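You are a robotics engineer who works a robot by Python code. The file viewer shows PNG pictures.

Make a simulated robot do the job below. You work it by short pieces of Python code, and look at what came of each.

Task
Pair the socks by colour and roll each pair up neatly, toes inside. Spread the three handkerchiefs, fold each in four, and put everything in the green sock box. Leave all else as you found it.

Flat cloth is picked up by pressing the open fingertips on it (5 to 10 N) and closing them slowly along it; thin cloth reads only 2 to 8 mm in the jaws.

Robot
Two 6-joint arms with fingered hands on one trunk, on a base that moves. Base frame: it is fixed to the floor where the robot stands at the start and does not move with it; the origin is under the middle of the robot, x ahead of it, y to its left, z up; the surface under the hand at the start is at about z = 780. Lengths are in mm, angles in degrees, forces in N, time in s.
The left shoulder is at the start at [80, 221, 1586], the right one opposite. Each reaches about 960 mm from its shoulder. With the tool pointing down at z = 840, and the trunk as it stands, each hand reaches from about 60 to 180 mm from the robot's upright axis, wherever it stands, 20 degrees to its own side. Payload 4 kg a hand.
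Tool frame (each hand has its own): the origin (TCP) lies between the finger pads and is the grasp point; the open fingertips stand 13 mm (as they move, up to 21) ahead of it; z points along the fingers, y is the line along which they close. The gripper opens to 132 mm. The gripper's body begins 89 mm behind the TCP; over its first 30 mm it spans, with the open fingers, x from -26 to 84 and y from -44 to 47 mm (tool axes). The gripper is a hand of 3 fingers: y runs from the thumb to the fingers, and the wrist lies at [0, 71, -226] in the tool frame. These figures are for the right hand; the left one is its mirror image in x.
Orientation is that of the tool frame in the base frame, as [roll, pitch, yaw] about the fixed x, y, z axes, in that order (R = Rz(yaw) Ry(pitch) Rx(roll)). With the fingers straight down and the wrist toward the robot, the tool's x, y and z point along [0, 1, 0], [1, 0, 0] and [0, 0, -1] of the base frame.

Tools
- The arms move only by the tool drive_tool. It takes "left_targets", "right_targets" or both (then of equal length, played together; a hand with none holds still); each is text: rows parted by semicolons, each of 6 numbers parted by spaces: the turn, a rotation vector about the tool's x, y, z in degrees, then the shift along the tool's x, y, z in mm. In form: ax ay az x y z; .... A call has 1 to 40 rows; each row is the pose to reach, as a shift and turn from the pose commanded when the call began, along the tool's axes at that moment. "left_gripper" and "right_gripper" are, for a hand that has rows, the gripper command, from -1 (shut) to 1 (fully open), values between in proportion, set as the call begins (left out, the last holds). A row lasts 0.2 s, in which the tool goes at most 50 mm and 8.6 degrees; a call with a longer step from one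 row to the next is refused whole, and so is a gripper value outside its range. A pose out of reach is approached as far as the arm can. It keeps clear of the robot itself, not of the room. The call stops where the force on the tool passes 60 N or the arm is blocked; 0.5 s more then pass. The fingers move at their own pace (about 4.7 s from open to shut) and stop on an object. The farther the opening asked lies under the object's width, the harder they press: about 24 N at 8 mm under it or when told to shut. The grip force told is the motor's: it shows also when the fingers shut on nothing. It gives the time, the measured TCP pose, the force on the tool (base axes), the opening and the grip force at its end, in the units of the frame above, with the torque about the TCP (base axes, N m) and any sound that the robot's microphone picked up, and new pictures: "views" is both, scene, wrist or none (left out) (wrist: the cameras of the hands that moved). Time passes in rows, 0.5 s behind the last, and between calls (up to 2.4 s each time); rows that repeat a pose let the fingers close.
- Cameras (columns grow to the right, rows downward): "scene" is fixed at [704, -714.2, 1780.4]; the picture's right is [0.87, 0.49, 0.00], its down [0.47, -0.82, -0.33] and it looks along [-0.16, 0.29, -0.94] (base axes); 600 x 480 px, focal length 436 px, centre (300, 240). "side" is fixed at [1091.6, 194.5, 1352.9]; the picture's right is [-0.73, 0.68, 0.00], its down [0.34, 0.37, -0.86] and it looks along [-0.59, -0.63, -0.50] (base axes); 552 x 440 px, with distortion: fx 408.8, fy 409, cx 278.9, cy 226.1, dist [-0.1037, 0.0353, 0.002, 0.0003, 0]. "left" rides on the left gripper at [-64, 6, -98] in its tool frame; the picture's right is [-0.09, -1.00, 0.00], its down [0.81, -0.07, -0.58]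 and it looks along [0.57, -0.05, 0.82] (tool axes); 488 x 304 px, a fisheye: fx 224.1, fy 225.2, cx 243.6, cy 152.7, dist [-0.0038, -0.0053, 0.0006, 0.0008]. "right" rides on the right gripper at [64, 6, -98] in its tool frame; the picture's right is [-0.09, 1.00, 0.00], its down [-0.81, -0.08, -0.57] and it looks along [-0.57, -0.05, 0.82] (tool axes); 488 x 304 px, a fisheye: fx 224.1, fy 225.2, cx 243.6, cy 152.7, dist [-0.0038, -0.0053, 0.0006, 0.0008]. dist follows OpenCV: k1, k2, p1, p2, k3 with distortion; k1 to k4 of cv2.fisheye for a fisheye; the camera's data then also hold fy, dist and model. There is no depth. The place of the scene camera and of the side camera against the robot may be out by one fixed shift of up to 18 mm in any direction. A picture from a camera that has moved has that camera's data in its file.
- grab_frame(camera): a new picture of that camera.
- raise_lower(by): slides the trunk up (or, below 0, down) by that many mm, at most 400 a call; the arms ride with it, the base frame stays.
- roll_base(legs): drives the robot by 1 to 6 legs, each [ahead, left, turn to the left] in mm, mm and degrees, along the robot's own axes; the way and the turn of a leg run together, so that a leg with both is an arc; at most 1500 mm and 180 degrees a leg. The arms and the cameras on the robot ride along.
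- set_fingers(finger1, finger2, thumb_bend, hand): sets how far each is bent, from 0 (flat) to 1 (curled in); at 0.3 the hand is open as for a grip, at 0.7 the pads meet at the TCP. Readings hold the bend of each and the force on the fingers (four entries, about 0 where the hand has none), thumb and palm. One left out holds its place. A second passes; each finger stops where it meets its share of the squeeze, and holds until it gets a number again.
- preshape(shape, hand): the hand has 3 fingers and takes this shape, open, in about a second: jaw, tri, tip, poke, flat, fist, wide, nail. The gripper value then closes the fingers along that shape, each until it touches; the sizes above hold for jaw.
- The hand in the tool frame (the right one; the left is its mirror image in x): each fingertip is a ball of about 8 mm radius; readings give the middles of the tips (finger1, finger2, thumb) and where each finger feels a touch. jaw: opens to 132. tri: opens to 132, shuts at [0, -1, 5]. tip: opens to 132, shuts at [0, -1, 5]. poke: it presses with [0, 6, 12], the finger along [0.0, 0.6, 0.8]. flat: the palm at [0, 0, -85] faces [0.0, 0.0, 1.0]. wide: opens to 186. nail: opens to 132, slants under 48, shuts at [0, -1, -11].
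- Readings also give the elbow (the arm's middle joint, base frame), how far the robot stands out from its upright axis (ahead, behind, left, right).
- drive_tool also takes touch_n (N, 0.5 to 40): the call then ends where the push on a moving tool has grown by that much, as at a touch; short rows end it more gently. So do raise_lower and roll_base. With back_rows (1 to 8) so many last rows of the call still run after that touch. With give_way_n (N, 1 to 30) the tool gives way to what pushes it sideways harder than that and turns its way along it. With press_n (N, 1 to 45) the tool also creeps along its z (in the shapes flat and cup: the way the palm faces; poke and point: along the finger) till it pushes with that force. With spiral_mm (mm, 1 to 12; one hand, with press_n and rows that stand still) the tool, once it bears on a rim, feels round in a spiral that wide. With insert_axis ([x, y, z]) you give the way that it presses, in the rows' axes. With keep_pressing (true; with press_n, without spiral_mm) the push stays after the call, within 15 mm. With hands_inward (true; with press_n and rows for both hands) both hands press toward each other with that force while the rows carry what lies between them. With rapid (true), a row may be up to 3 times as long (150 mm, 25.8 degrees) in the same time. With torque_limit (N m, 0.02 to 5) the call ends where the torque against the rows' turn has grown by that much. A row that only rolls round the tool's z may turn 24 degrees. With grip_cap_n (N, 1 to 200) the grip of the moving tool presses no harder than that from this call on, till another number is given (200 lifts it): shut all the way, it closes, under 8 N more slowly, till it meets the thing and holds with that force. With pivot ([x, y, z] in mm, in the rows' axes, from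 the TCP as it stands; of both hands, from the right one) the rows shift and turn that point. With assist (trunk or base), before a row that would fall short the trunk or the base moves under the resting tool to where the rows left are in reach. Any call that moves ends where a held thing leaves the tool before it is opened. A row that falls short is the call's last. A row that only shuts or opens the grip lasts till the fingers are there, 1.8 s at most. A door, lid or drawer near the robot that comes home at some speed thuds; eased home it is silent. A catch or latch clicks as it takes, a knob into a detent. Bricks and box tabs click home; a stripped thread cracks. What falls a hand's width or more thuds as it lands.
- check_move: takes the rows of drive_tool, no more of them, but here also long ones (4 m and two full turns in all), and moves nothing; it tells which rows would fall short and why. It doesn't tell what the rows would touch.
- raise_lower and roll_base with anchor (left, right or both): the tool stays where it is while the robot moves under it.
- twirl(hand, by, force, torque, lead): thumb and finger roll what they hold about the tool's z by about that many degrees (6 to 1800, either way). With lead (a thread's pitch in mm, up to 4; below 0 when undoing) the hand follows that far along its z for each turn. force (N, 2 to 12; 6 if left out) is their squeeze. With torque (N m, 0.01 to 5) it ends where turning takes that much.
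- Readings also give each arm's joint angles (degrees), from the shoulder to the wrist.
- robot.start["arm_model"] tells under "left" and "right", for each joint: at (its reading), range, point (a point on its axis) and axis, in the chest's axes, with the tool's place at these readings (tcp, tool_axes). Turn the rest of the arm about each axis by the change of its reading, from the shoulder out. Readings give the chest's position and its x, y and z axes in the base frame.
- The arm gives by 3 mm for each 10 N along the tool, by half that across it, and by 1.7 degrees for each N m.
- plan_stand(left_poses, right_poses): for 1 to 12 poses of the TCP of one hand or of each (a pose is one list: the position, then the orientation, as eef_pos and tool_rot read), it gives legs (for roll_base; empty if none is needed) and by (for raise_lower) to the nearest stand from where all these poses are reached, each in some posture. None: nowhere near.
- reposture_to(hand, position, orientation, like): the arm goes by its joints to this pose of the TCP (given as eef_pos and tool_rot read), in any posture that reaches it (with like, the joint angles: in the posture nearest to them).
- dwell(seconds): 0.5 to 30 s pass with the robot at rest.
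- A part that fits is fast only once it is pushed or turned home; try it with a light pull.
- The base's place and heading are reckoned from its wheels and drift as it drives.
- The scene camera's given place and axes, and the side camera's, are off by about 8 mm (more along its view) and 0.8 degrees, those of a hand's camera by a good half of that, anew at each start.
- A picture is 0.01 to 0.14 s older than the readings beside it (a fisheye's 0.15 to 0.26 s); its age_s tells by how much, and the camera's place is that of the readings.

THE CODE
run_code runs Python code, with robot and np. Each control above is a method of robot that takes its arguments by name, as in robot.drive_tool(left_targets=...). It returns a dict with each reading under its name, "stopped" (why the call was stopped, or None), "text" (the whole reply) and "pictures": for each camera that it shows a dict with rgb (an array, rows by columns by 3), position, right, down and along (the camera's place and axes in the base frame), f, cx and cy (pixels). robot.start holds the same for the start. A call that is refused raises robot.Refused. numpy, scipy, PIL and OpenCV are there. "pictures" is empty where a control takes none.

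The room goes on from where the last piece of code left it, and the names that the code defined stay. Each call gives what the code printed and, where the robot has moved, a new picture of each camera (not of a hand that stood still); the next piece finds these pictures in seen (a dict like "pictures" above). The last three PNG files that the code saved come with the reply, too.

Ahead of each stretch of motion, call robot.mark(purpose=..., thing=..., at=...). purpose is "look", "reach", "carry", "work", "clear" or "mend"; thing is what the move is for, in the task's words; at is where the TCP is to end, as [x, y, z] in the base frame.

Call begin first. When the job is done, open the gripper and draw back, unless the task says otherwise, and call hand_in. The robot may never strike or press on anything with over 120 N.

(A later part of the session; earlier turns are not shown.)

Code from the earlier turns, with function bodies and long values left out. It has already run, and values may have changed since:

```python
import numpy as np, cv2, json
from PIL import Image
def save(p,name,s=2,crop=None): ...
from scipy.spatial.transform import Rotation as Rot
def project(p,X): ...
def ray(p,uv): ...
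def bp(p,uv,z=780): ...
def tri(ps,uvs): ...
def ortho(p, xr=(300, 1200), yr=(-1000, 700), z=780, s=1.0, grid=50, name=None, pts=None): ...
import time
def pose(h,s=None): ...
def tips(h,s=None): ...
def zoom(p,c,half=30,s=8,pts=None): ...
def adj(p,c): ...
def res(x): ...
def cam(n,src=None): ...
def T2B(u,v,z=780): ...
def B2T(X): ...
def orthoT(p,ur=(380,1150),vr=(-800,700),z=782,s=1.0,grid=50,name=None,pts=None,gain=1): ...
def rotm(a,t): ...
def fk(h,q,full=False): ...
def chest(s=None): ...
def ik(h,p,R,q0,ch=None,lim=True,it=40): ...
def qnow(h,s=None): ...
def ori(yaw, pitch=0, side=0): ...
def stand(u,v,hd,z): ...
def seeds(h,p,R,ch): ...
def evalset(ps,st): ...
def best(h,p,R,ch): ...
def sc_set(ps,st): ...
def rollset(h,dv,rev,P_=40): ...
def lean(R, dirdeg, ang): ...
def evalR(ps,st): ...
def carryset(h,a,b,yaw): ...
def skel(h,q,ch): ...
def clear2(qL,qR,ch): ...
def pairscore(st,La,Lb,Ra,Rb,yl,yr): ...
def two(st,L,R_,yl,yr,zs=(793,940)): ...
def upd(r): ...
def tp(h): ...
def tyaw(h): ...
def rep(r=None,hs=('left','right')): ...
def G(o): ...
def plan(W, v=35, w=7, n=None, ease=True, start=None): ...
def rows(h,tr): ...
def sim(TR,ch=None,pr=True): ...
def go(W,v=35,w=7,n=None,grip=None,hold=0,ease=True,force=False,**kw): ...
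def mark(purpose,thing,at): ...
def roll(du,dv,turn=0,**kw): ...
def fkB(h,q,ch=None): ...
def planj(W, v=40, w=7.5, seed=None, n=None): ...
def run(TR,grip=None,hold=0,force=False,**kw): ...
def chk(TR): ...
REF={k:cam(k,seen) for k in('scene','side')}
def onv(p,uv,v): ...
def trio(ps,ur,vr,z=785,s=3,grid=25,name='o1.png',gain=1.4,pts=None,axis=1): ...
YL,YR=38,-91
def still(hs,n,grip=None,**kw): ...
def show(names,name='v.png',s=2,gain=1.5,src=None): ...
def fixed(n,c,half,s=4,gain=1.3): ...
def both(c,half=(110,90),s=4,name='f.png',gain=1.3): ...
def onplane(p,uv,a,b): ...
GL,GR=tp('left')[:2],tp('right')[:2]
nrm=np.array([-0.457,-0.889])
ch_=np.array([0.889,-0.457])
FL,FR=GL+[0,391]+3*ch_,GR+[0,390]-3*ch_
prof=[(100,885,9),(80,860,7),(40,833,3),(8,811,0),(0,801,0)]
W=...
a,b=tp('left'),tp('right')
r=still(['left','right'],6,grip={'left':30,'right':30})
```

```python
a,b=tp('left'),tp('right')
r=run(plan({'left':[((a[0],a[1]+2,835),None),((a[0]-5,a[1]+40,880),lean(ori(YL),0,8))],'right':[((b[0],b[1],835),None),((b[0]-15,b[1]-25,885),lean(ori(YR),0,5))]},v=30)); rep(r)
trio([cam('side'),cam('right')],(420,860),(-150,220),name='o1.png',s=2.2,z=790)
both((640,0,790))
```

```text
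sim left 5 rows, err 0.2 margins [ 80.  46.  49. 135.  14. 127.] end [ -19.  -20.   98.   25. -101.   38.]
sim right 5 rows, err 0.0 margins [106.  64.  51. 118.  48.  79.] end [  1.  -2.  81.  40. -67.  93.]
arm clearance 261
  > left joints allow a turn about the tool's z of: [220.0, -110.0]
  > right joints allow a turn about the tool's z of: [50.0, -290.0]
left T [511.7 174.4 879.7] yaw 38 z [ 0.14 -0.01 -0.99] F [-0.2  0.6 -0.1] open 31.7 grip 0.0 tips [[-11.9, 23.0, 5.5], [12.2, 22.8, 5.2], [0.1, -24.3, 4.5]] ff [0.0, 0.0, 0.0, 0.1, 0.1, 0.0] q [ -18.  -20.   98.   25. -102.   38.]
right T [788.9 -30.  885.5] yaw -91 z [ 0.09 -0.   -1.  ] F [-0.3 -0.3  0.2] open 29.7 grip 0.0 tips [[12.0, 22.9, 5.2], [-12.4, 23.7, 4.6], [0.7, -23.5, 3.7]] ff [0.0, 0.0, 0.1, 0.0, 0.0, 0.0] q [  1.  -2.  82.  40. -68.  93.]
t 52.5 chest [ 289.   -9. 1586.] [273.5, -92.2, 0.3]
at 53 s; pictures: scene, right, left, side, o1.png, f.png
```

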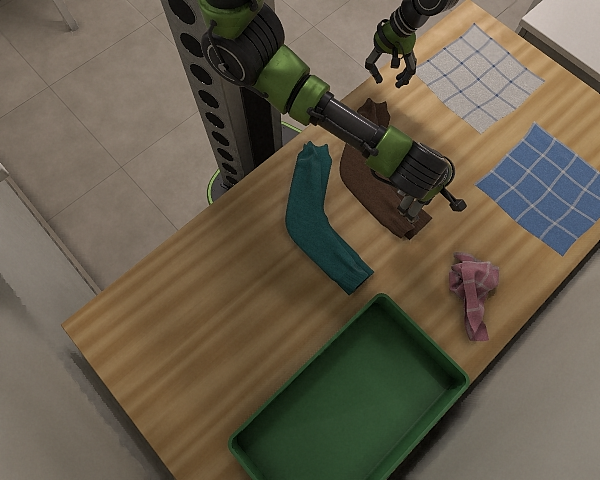

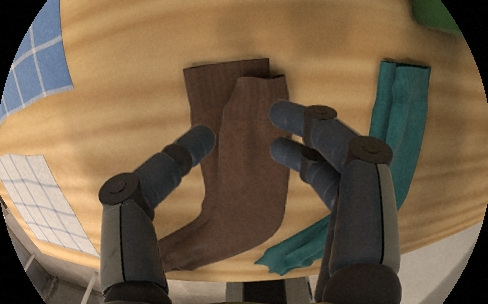

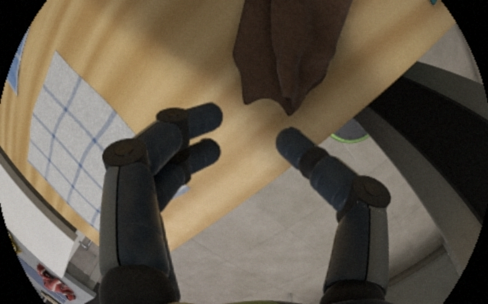

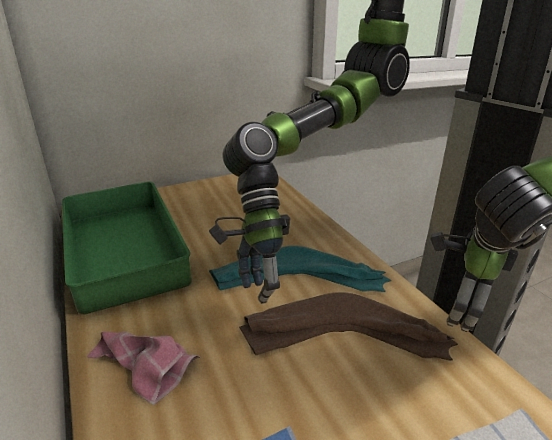

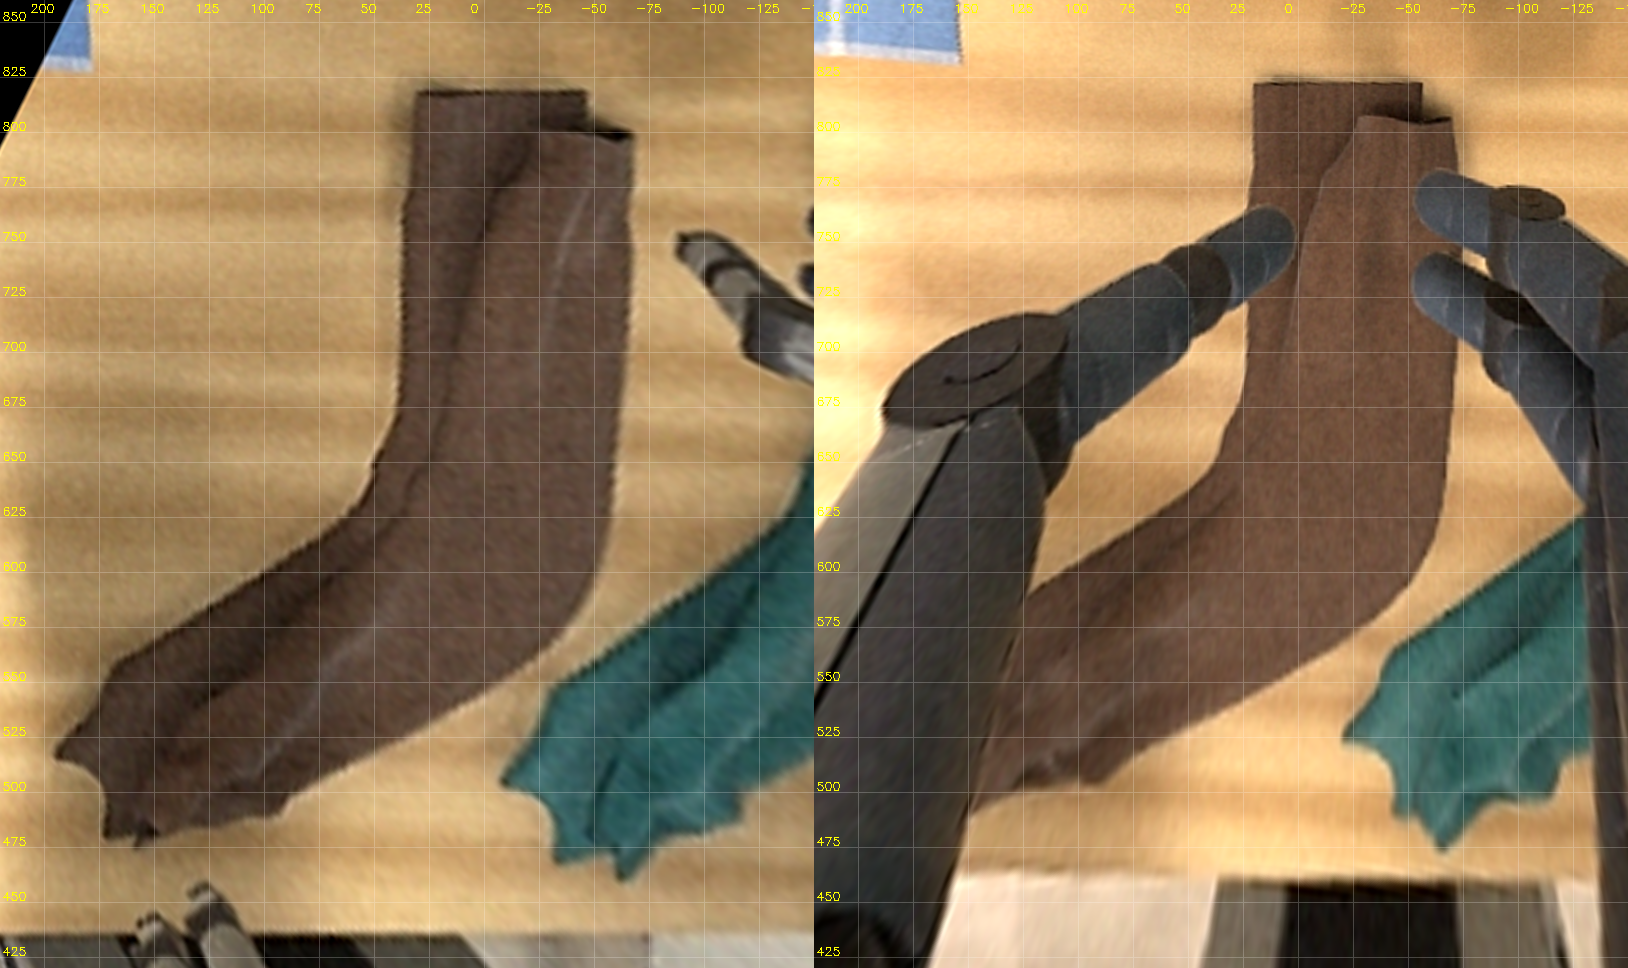

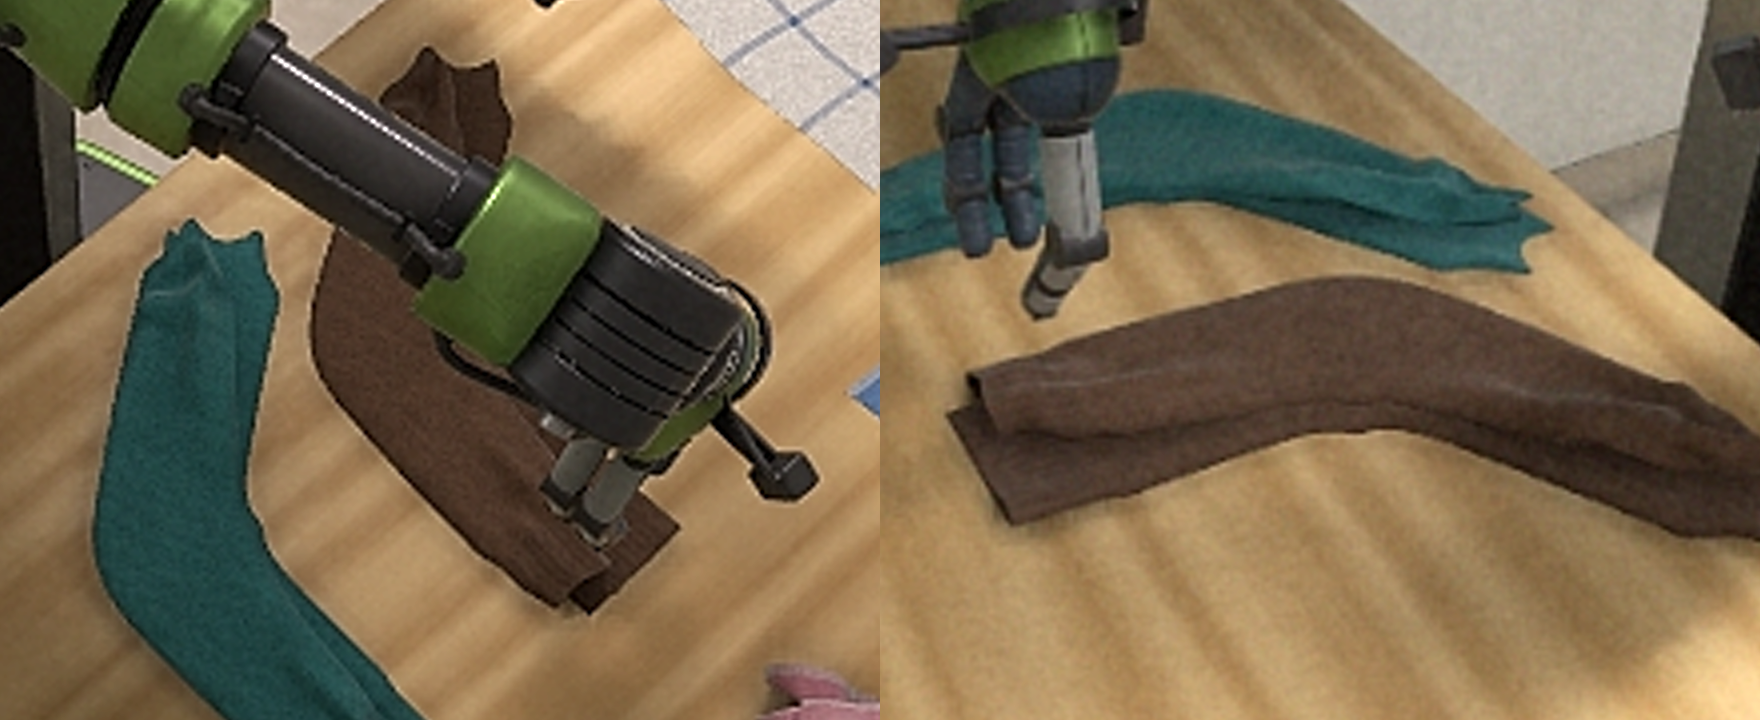

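```python
def rollR(d,ln,front):
    # d: rolling heading (table); ln>0 hand leans forward (tips point back); front: 'thumb' or 'fingers' is the leading digit
    return ori(d+180,ln) if front=='thumb' else ori(d,-ln)
print(B2T(rollR(0,30,'thumb')[:,2]),B2T(rollR(0,30,'fingers')[:,2]))
def stn(h,front,pts,st,L=(-35,0,50)):
    ch=stand(*st); m=1e9; qs=[]
    for (u,v,d) in pts:
        for ln in L:
            s_,q=best(h,T2B(u,v,815),rollR(d,ln,front),ch); m=min(m,s_); qs.append(q)
            if m<-30: return m
    qs=np.array(qs)
    if np.ptp(qs[:,5])>220: return -40
    return m
foot=[(490,-35,-54),(600,-190,-54)]; leg=[(640,-218,0),(790,-218,0)]
t=time.time()
for h in('right','left'):
    sg=-1 if h=='right' else 1; o=[]
    for su in(200,280,360,420):
        for sv in range(-700,301,100):
            hd=17; off=B2T(stand(0,0,hd,0)[1]@np.array([77,221*sg,0])); u,v=su-off[0],sv-off[1]
            if v<-440 or u>330: continue
            f=max((round(stn(h,fr,foot,(u,v,hd,z))),fr,z) for fr in('thumb','fingers') for z in(1580,1500,1420))
            l=max((round(stn(h,fr,leg,(u,v,hd,z))),fr,z) for fr in('thumb','fingers') for z in(1580,1500,1420))
            o.append((min(f[0],l[0]),round(u),round(v),f,l))
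    o.sort(reverse=True); print(h)
    for x in o[:6]: print(x)
    print(' foot',sorted(o,key=lambda x:-x[3][0])[:4]); print(' leg',sorted(o,key=lambda x:-x[4][0])[:4])
print(time.time()-t)
```

```text
[-5.00000000e-01  8.78437714e-17 -8.66025404e-01] [-5.00000000e-01 -1.84958873e-17 -8.66025404e-01]
right
(14, 282, -311, (14, 'fingers', 1500), (18, 'thumb', 1420))
(1, 222, 89, (1, 'thumb', 1580), (4, 'thumb', 1420))
(0, 282, -211, (0, 'fingers', 1500), (12, 'thumb', 1420))
(-4, 222, -211, (-4, 'fingers', 1420), (9, 'thumb', 1420))
(-6, 282, 89, (-6, 'thumb', 1580), (6, 'thumb', 1420))
(-6, 282, -11, (-3, 'thumb', 1580), (-6, 'thumb', 1420))
 foot [(-233, 62, 89, (18, 'thumb', 1500), (-233, 'fingers', 1580)), (14, 282, -311, (14, 'fingers', 1500), (18, 'thumb', 1420)), (-217, 62, 189, (14, 'thumb', 1420), (-217, 'thumb', 1420)), (-240, 142, 89, (13, 'thumb', 1580), (-240, 'thumb', 1580))]
 leg [(14, 282, -311, (14, 'fingers', 1500), (18, 'thumb', 1420)), (0, 282, -211, (0, 'fingers', 1500), (12, 'thumb', 1420)), (-4, 222, -211, (-4, 'fingers', 1420), (9, 'thumb', 1420)), (-18, 282, 189, (-18, 'thumb', 1500), (8, 'thumb', 1420))]
left
(-204, 271, -234, (9, 'thumb', 1420), (-204, 'fingers', 1580))
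(-214, 191, -234, (14, 'thumb', 1420), (-214, 'thumb', 1420))
(-215, 191, -134, (-213, 'fingers', 1420), (-215, 'fingers', 1580))
(-222, 191, -434, (10, 'thumb', 1500), (-222, 'fingers', 1580))
(-225, 191, 66, (-225, 'fingers', 1580), (-216, 'thumb', 1420))
(-229, 271, -34, (-221, 'fingers', 1420), (-229, 'fingers', 1580))
 foot [(-233, 191, -334, (18, 'thumb', 1500), (-233, 'fingers', 1580)), (-214, 191, -234, (14, 'thumb', 1420), (-214, 'thumb', 1420)), (-240, 271, -334, (13, 'thumb', 1580), (-240, 'thumb', 1580)), (-222, 191, -434, (10, 'thumb', 1500), (-222, 'fingers', 1580))]
 leg [(-238, 191, -34, (-238, 'thumb', 1580), (-203, 'fingers', 1500)), (-204, 271, -234, (9, 'thumb', 1420), (-204, 'fingers', 1580)), (-214, 191, -234, (14, 'thumb', 1420), (-214, 'thumb', 1420)), (-215, 191, -134, (-213, 'fingers', 1420), (-215, 'fingers', 1580))]
6.543655872344971
at 53 s; pictures: none, as the robot has not moved
```

```python
sts=[(490,-35,-54),(560,-130,-54),(590,-170,-30),(620,-190,0)]
t=time.time(); o=[]
for u in(80,130,180,230,289):
    for v in(-210,-160,-110,-60,-9,40,90):
        for z in(1580,1540,1500,1460,1420):
            o.append((round(stn('right','thumb',sts,(u,v,17,z),L=(-35,0,55))),u,v,z))
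o.sort(reverse=True); print(o[:15],time.time()-t)
```

```text
[(4, 180, -110, 1540), (1, 289, -60, 1580), (1, 80, -110, 1460), (0, 230, -110, 1540), (0, 180, -160, 1500), (0, 130, -110, 1500), (0, 80, -210, 1420), (-1, 230, -60, 1580), (-1, 180, -60, 1540), (-2, 180, -210, 1460), (-2, 130, -60, 1500), (-2, 80, -60, 1420), (-3, 130, -160, 1460), (-3, 80, -60, 1460), (-3, 80, -110, 1420)] 3.4350712299346924
at 53 s; pictures: none, as the robot has not moved
```

```python
def leanrange(h,front,u,v,d,ch,z=815):
    ok=[ln for ln in range(-60,91,5) if best(h,T2B(u,v,z),rollR(d,ln,front),ch)[0]>=2]
    if not ok: return None
    seg=[[ok[0],ok[0]]]
    for x in ok[1:]:
        if x==seg[-1][1]+5: seg[-1][1]=x
        else: seg.append([x,x])
    return seg
for st in[(289,-9,17,1586),(289,-9,17,1520),(180,-60,17,1540),(180,40,17,1540),(220,-110,17,1540)]:
    print(st); ch=stand(*st)
    for (u,v,d) in[(485,-40,-54),(540,-110,-54),(590,-170,-54),(590,-170,-30),(620,-200,0),(690,-215,0),(485,155,-54),(540,80,-54),(590,20,-30),(620,-10,0)]:
        print('   ',(u,v,d),'R',leanrange('right','thumb',u,v,d,ch),'Rf',leanrange('right','fingers',u,v,d,ch),'L',leanrange('left','thumb',u,v,d,ch),'Lf',leanrange('left','fingers',u,v,d,ch))
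```

```text
(289, -9, 17, 1586)
    (485, -40, -54) R [[-40, -40], [-20, 85]] Rf [[-60, 50]] L [[-15, -15]] Lf [[-60, 10]]
    (540, -110, -54) R [[-30, 80]] Rf [[-60, 30]] L None Lf [[-60, -5]]
    (590, -170, -54) R [[-50, 75]] Rf [[-60, 20]] L None Lf [[-60, -20]]
    (590, -170, -30) R [[-55, 70]] Rf [[-60, 10]] L [[-40, 15]] Lf [[-60, -20]]
    (620, -200, 0) R [[-10, -10]] Rf [[-60, 5]] L None Lf None
    (690, -215, 0) R [[-15, 0]] Rf [[-60, 20]] L None Lf None
    (485, 155, -54) R [[-10, 80]] Rf [[-45, 45]] L [[-55, 65]] Lf [[-60, 10]]
    (540, 80, -54) R [[-25, 55], [65, 65], [80, 80]] Rf [[-60, 45]] L [[-55, 55]] Lf [[-60, 20]]
    (590, 20, -30) R [[-40, 70]] Rf [[-60, 35]] L [[-40, 5]] Lf [[-60, 5]]
    (620, -10, 0) R [[-50, 60]] Rf [[-60, 25]] L [[-45, 35]] Lf [[-60, 0]]
(289, -9, 17, 1520)
    (485, -40, -54) R [[-5, 90]] Rf [[-60, 35]] L [[-20, -20]] Lf [[-60, -10]]
    (540, -110, -54) R [[-15, 90]] Rf [[-60, 15]] L None Lf [[-60, 10]]
    (590, -170, -54) R [[-30, 90]] Rf [[-60, 5]] L None Lf [[-60, -5]]
    (590, -170, -30) R [[-40, 85]] Rf [[-60, 0]] L [[-60, 30]] Lf [[-60, -5]]
    (620, -200, 0) R [[-15, -15]] Rf [[-60, -10]] L [[-35, 20]] Lf [[-60, -15]]
    (690, -215, 0) R [[-20, -5]] Rf [[-60, -10]] L [[-15, -10]] Lf [[-50, -45]]
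    (485, 155, -54) R [[-5, 90]] Rf [[-60, 65]] L [[-50, 80]] Lf [[-60, -5]]
    (540, 80, -54) R [[-10, 65], [80, 85]] Rf [[-60, 60]] L [[-60, 65]] Lf [[-60, -5]]
    (590, 20, -30) R [[-40, 80]] Rf [[-60, 30]] L [[-55, 0]] Lf [[-60, -10]]
    (620, -10, 0) R [[-60, 70]] Rf [[-60, 0]] L [[-60, 50]] Lf [[-60, 15]]
(180, -60, 17, 1540)
    (485, -40, -54) R [[-25, 80], [90, 90]] Rf [[-60, 55]] L [[-60, 50]] Lf [[-60, 15]]
    (540, -110, -54) R [[-40, 80]] Rf [[-60, 35]] L [[-60, 30]] Lf [[-60, 0]]
    (590, -170, -54) R [[-55, 75]] Rf [[-60, 25]] L [[-50, 15]] Lf [[-60, -20]]
    (590, -170, -30) R [[-60, 65]] Rf [[-60, 5]] L [[-50, 15]] Lf [[-60, -20]]
    (620, -200, 0) R [[-45, 15]] Rf [[-60, -5]] L [[-25, 0]] Lf [[-60, -35]]
    (690, -215, 0) R [[-25, 0]] Rf [[-60, 10]] L None Lf None
    (485, 155, -54) R [[-10, 80]] Rf [[-45, 45]] L [[-60, 65]] Lf [[-60, 10]]
    (540, 80, -54) R [[-20, 50], [60, 60], [70, 70]] Rf [[-55, 35]] L [[-60, 50]] Lf [[-60, 15]]
    (590, 20, -30) R [[-35, 50], [60, 60]] Rf [[-55, -50], [-40, 25]] L [[-60, 20]] Lf [[-60, 0]]
    (620, -10, 0) R [[-60, 50]] Rf [[-60, 15]] L [[-55, 30]] Lf [[-60, -5]]
(180, 40, 17, 1540)
    (485, -40, -54) R [[-30, 85]] Rf [[-60, 25]] L [[-55, 10]] Lf [[-60, 0]]
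    (540, -110, -54) R [[-50, 80]] Rf [[-60, 15]] L [[-45, 10]] Lf [[-60, -15]]
    (590, -170, -54) R [[-60, 70]] Rf [[-60, 5]] L [[-35, -5]] Lf [[-60, -40]]
    (590, -170, -30) R [[-60, 65]] Rf [[-60, 0]] L [[-35, -5]] Lf [[-60, -45]]
    (620, -200, 0) R [[-50, 20]] Rf [[-60, -5], [25, 25]] L None Lf None
    (690, -215, 0) R [[-45, 25]] Rf [[-60, 10]] L None Lf None
    (485, 155, -54) R [[-30, 65], [75, 75]] Rf [[-60, 45]] L [[-60, 60]] Lf [[-60, 0], [25, 25]]
    (540, 80, -54) R [[-40, 75]] Rf [[-60, 45]] L [[-60, 45]] Lf [[-60, 10]]
    (590, 20, -30) R [[-50, 65]] Rf [[-55, 30]] L [[-25, -15]] Lf [[-60, -5]]
    (620, -10, 0) R [[-60, 55]] Rf [[-60, 0]] L [[-45, 20]] Lf [[-60, -15]]
(220, -110, 17, 1540)
    (485, -40, -54) R [[-15, 70], [80, 85]] Rf [[-60, 55]] L [[-60, 60]] Lf [[-60, -5]]
    (540, -110, -54) R [[-30, 80]] Rf [[-60, 45]] L [[-60, 45]] Lf [[-60, 10]]
    (590, -170, -54) R [[-45, 80]] Rf [[-60, 30]] L [[-60, 30]] Lf [[-60, -5]]
    (590, -170, -30) R [[-60, 70]] Rf [[-60, 10]] L [[-60, 25]] Lf [[-60, -5]]
    (620, -200, 0) R [[-60, 60]] Rf [[-60, -5]] L [[-45, 20]] Lf [[-60, -15]]
    (690, -215, 0) R [[-60, 45]] Rf [[-60, 0]] L [[-30, 0]] Lf [[-60, -35]]
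    (485, 155, -54) R [[0, 80]] Rf [[-30, 40]] L [[-60, 75]] Lf [[-60, 15]]
    (540, 80, -54) R [[-15, 70]] Rf [[-50, 40]] L [[-60, 60]] Lf [[-60, 10]]
    (590, 20, -30) R [[-35, 45], [55, 55]] Rf [[-55, -50], [-40, 30]] L [[-60, 45]] Lf [[-60, 10]]
    (620, -10, 0) R [[-55, 50]] Rf [[-60, 15]] L [[-60, 40]] Lf [[-60, 5]]
at 53 s; pictures: none, as the robot has not moved
```

```python
trio([cam('left'),cam('scene')],(440,620),(20,220),name='o1.png',s=4,z=788,grid=20,gain=1.8)
```

```text
at 53 s; pictures: o1.png
```

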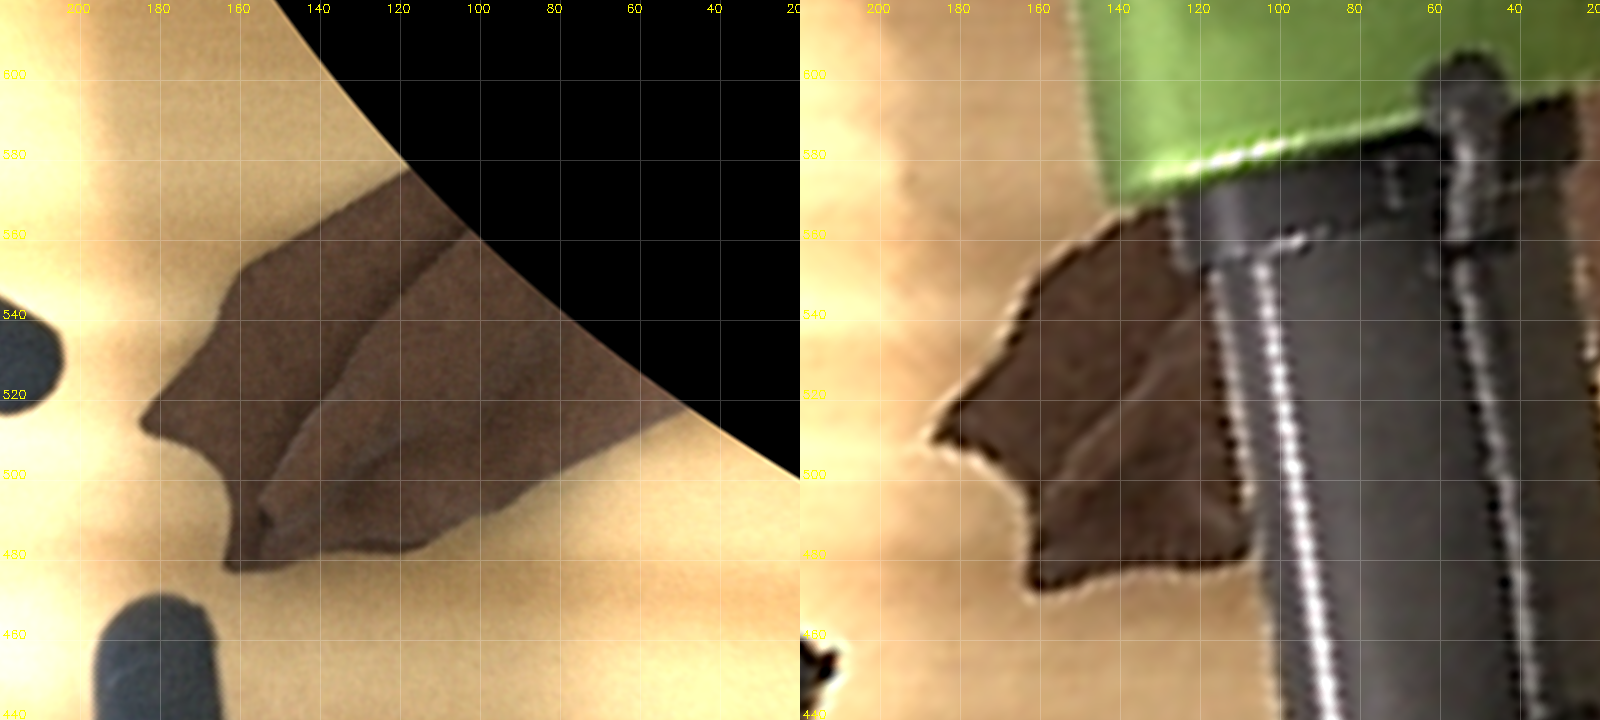

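```python
D=-58; C=np.array([506,140.])
def dv(d): return np.array([np.cos(np.radians(d)),np.sin(np.radians(d))])
W={'left':[((500,330,900),lean(ori(60),20,12)),((500,400,900),lean(ori(90),20,12))],'right':[((630,40,880),lean(ori(5),30,25)),((*C,840),rollR(D,0,'thumb'))]}
TRj=planj(W); sim(TRj); chk(TRj); print(len(TRj['left']))
```

```text
left path box [487. 180. 881.] [523. 400. 901.]
right path box [506. -28. 837.] [783. 140. 885.]
sim left 37 rows, err 0.3 margins [ 68.  46.  46. 136.   7. 135.] end [  39.  -14.   96.   28. -106.   32.]
sim right 37 rows, err 0.3 margins [ 40.  51.  53. 124.  13.  81.] end [ -67.    8.   61.  -24. -102.  -36.]
arm clearance 190
right hand would fall short: row 31, 32, 33, 34, 35, 36, 37 (row 31: joint 6 at its end (1 is at the shoulder); short by 5.0 mm and 166.0 degrees; no clear posture reaches the last pose from here; it does with the base 100.0 mm ahead and 0.0 to the left; it does with the tool turned by [26.0, -15.0, 0.0] degrees about the base axes; with assist the robot looks for a place from which the rows are in reach)
left fingertips at the last pose, as now bent (base frame): [[612.0, 259.0, 901.0], [590.0, 266.0, 896.0], [588.0, 217.0, 896.0]]
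right fingertips at the last pose, as now bent (base frame): [[508.0, 8.0, 835.0], [531.0, 14.0, 835.0], [532.0, -34.0, 836.0]]
37
at 53 s; pictures: scene, side
```

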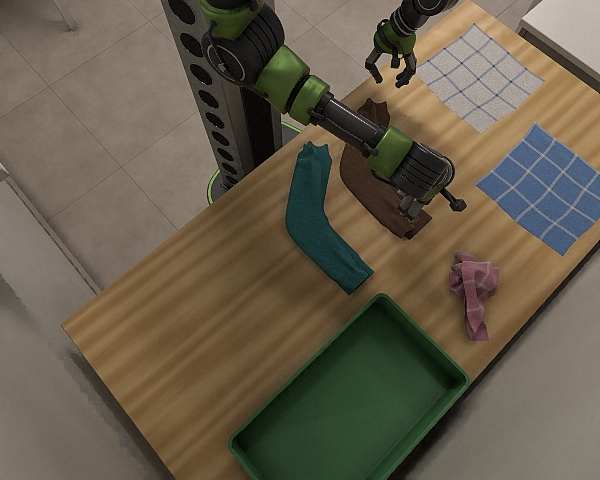

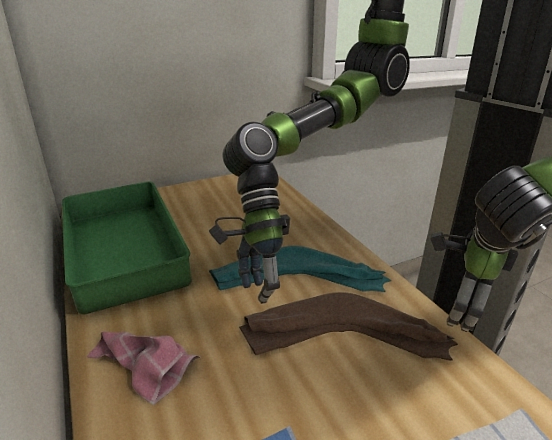

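```python
def rows(h,tr):
    p0,R0=pose(h); out=[]; prev=np.zeros(3)
    for p,R in tr:
        rv=np.degrees(Rot.from_matrix(R0.T@R).as_rotvec()); n=np.linalg.norm(rv)
        if n>1:
            alt=rv*(n-360)/n
            if np.linalg.norm(alt-prev)<np.linalg.norm(rv-prev): rv=alt
        prev=rv; out.append(' '.join('%.2f'%x for x in np.r_[rv,R0.T@(p-p0)]))
    return '; '.join(out)
chk(TRj)
```

```text
every row is in reach
left fingertips at the last pose, as now bent (base frame): [[612.0, 259.0, 901.0], [590.0, 266.0, 896.0], [588.0, 217.0, 896.0]]
right fingertips at the last pose, as now bent (base frame): [[508.0, 8.0, 835.0], [531.0, 14.0, 835.0], [532.0, -34.0, 836.0]]
at 53 s; pictures: scene, side
```

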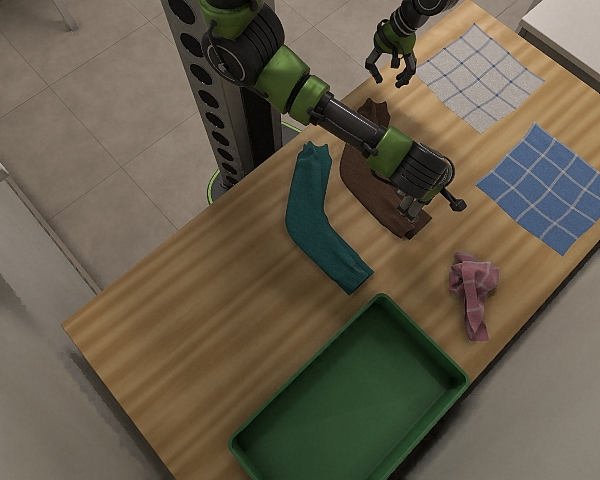

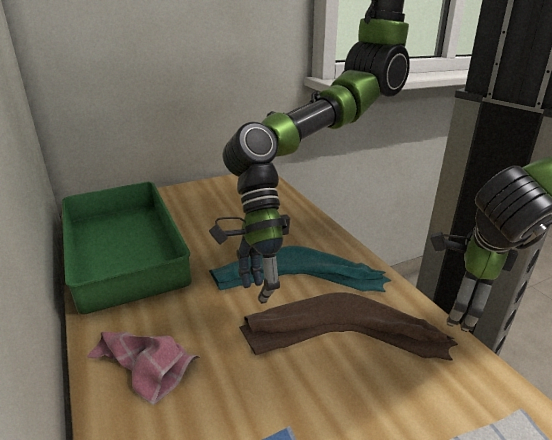

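```python
mark('reach','toes of the brown pair',(*C,797))
r=run(TRj,grip={'right':32}); rep(r)
def pad(h,c,half=100,z=788,s=4,name='o1.png',gain=1.8,pts=None,more=('side',)):
    trio([cam(h)]+[cam(m) for m in more],(int(c[0]-half),int(c[0]+half)),(int(c[1]-half),int(c[1]+half)),name=name,s=s,z=z,grid=20,gain=gain,pts=pts)
TT=[B2T(x) for x in tips('right')]
pad('right',(530,120),pts=TT)
```

```text
sim left 37 rows, err 0.3 margins [ 68.  46.  46. 136.   7. 135.] end [  39.  -14.   96.   28. -106.   32.]
sim right 37 rows, err 0.3 margins [ 40.  51.  53. 124.  13.  81.] end [ -67.    8.   61.  -24. -102.  -36.]
arm clearance 190
  > left joints allow a turn about the tool's z of: [190.0, -70.0]
  > right joints allow a turn about the tool's z of: [220.0, -130.0]
left T [499.7 401.1 901.1] yaw 90 z [ 0.2   0.07 -0.98] F [-0.9 -0.3 -0.1] open 31.7 grip 0.1 tips [[-11.9, 23.0, 5.5], [12.2, 22.8, 5.2], [0.1, -24.3, 4.5]] ff [0.1, 0.0, 0.1, 0.0, 0.1, 0.1] q [  39.  -15.   97.   28. -106.   32.]
right T [505.8 140.8 839.8] yaw 122 z [ 0.  0. -1.] F [ 0.6 -0.  -0.6] open 31.4 grip 0.0 tips [[11.9, 23.8, 5.1], [-11.7, 23.4, 6.4], [-0.2, -24.0, 4.4]] ff [0.0, 0.0, 0.0, 0.0, 0.0, 0.1] q [ -68.    8.   61.  -24. -102.  -36.]
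t 61.1 chest [ 287.   -7. 1586.] [273.5, -92.2, 0.3]
at 61 s; pictures: scene, right, left, side, o1.png
```

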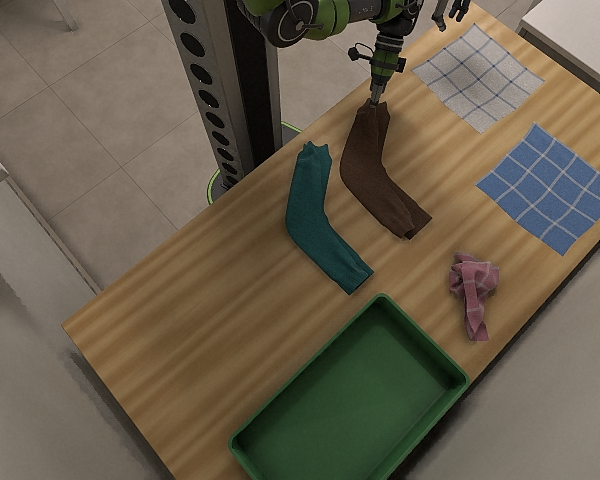

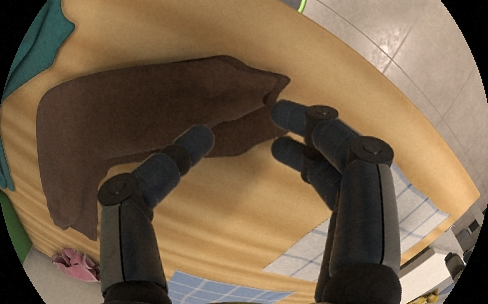

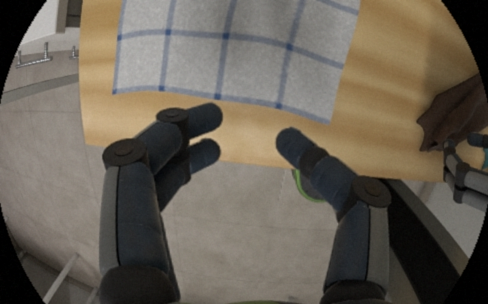

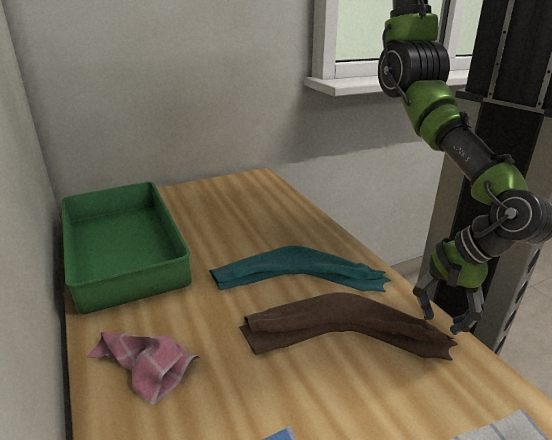

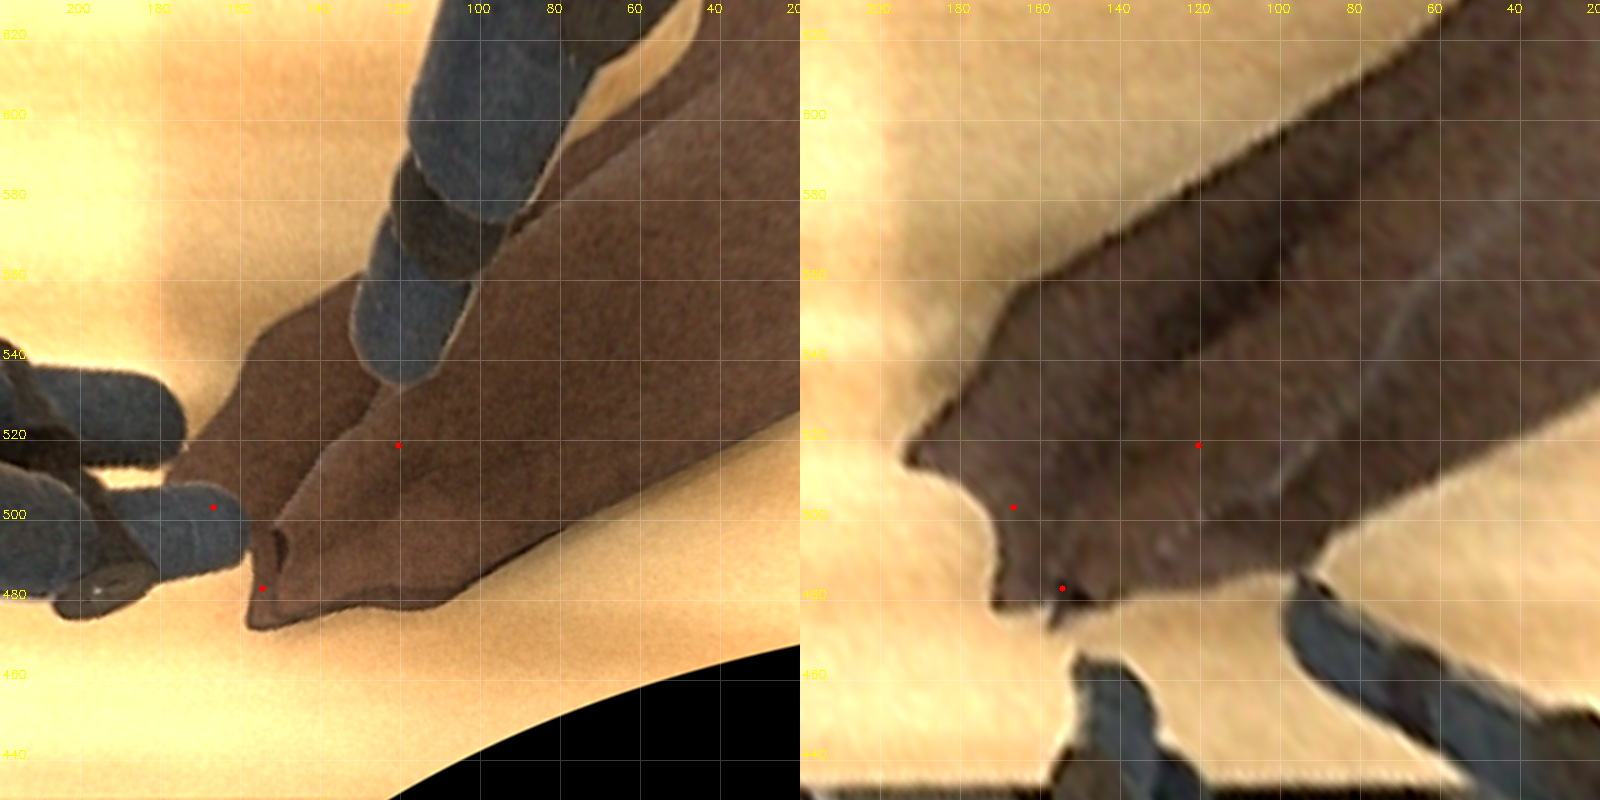

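```python
C=np.array([509,135.])
r=run(plan({'right':[((*C,798),rollR(D,0,'thumb'))]},n=4)); rep(r,['right'])
r=still(['right'],2,press_n=7); rep(r,['right'])
r=still(['right'],7,grip={'right':0},press_n=7); rep(r,['right'])
def look(c,h='right',name='v.png',half=(60,38),s=8):
    a=cv2.resize(np.clip(cam(h)['rgb'].astype('f4')*1.9,0,255).astype('u1'),None,fx=2,fy=2,interpolation=cv2.INTER_CUBIC)
    b=fixed('side',c,half,s,1.6); c_=fixed('scene',c,half,s,1.6)
    W_=max(a.shape[1],b.shape[1]); padw=lambda x:np.pad(x,((0,0),(0,W_-x.shape[1]),(0,0)))
    Image.fromarray(np.vstack([np.hstack([padw(a),padw(b)]),np.hstack([padw(c_),np.zeros_like(padw(c_))])]) if False else np.hstack([np.vstack([padw(a),padw(b)])])).save(name)
look((*C,800))
```

```text
sim right 4 rows, err 0.2 margins [ 40.  75.  46. 140.  14. 136.] end [-67.  12.  48. -24. -93. -33.]
arm clearance 195
  > right joints allow a turn about the tool's z of: [210.0, -120.0]
right T [509.4 135.2 798.6] yaw 122 z [ 0. -0. -1.] F [-0.1 -0.   2.3] open 31.4 grip 0.2 tips [[11.9, 23.8, 5.1], [-11.7, 23.4, 6.4], [-0.2, -24.0, 4.4]] ff [0.0, 0.0, 0.0, 0.1, 0.0, 0.1] q [-67.  12.  48. -24. -93. -33.]
t 62.3 chest [ 287.   -7. 1586.] [273.5, -92.2, 0.3]
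  > right joints allow a turn about the tool's z of: [210.0, -120.0]
right T [509.6 135.  797.7] yaw 122 z [ 0. -0. -1.] F [-0.5 -0.   5.3] open 32.0 grip 0.1 tips [[11.9, 23.8, 5.1], [-11.7, 23.4, 6.4], [-0.2, -24.0, 4.4]] ff [0.0, 0.0, 0.0, 0.0, 0.1, 0.0] q [-67.  12.  48. -24. -93. -33.]
t 63.1 chest [ 287.   -7. 1586.] [273.5, -92.2, 0.3]
  > right joints allow a turn about the tool's z of: [210.0, -120.0]
right T [509.4 134.3 796.1] yaw 122 z [ 0. -0. -1.] F [-0.1 -0.7  6.5] open 3.0 grip 23.6 tips [[11.8, 0.6, 4.6], [-12.5, -0.3, 5.0], [0.7, -13.1, 2.0]] ff [0.0, 0.0, 0.0, 0.0, 0.0, 0.0] q [-67.  12.  47. -24. -93. -32.]
t 66.3 chest [ 287.   -8. 1586.] [273.5, -92.2, 0.3]
at 67 s; pictures: scene, right, side, v.png
```

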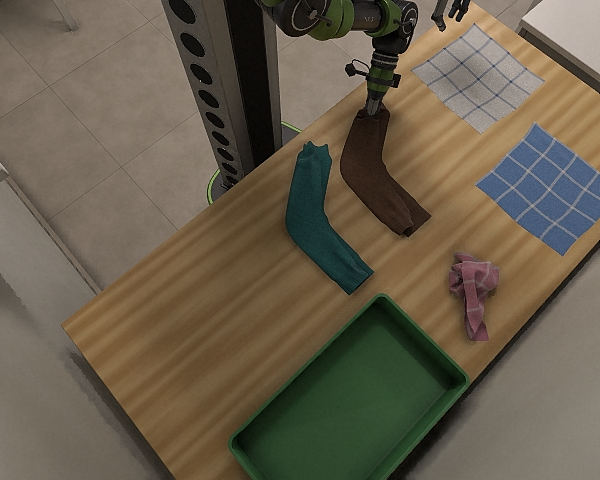

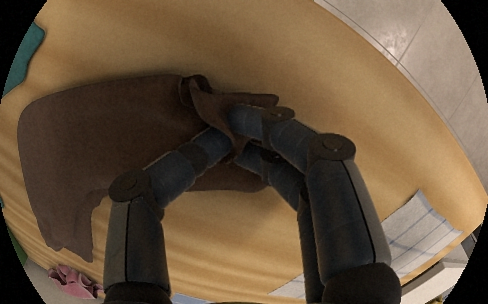

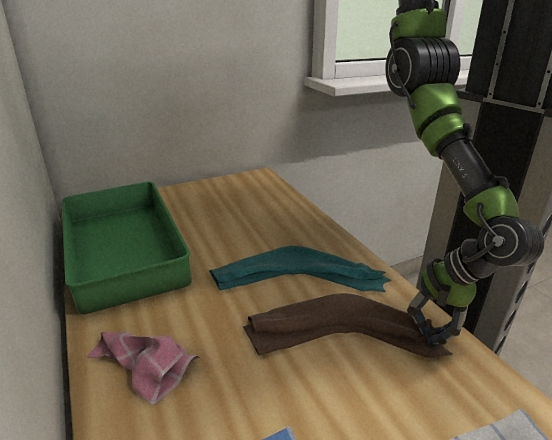

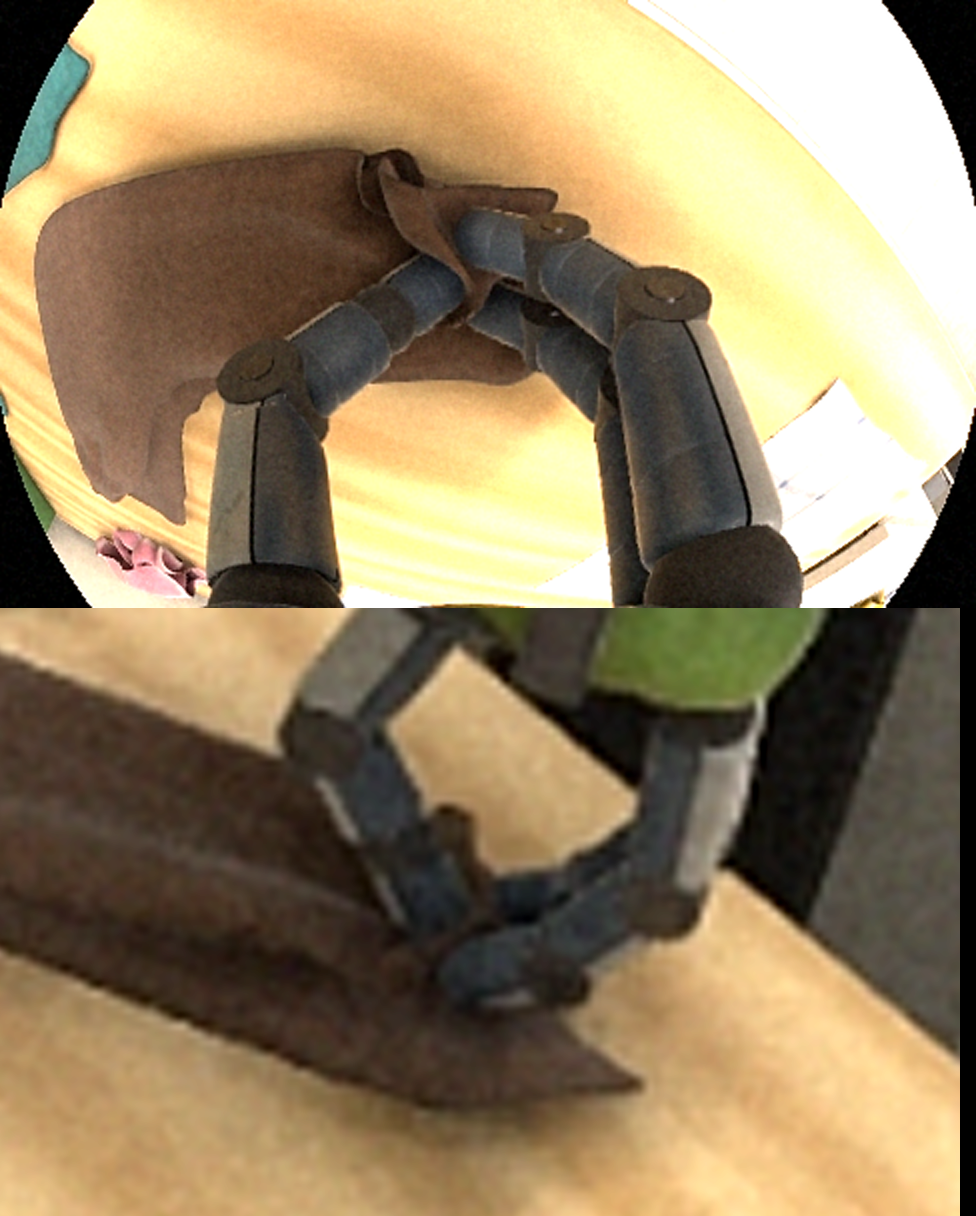

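```python
mark('work','rolling the brown pair',(*(C+30*dv(D)),825))
r=run(plan({'right':[((*(C+8*dv(D)),824),rollR(D,8,'thumb'))]},n=4)); rep(r,['right'])
look((*C,800))
```

```text
sim right 4 rows, err 0.2 margins [ 41.  69.  49. 140.  21. 132.] end [-63.   3.  67. -21. -94. -40.]
arm clearance 202
  > right joints allow a turn about the tool's z of: [220.0, -110.0]
right T [513.8 128.  822.1] yaw 122 z [-0.08  0.12 -0.99] F [-0.2  0.1 -0.7] open 2.6 grip 24.4 tips [[11.8, 0.6, 4.6], [-12.5, -0.3, 5.0], [0.7, -13.1, 2.0]] ff [0.0, 0.1, 0.0, 0.0, 0.0, 0.0] q [-63.   3.  66. -21. -94. -39.]
t 68.0 chest [ 287.   -7. 1586.] [273.5, -92.2, 0.3]
at 68 s; pictures: scene, right, side, v.png
```

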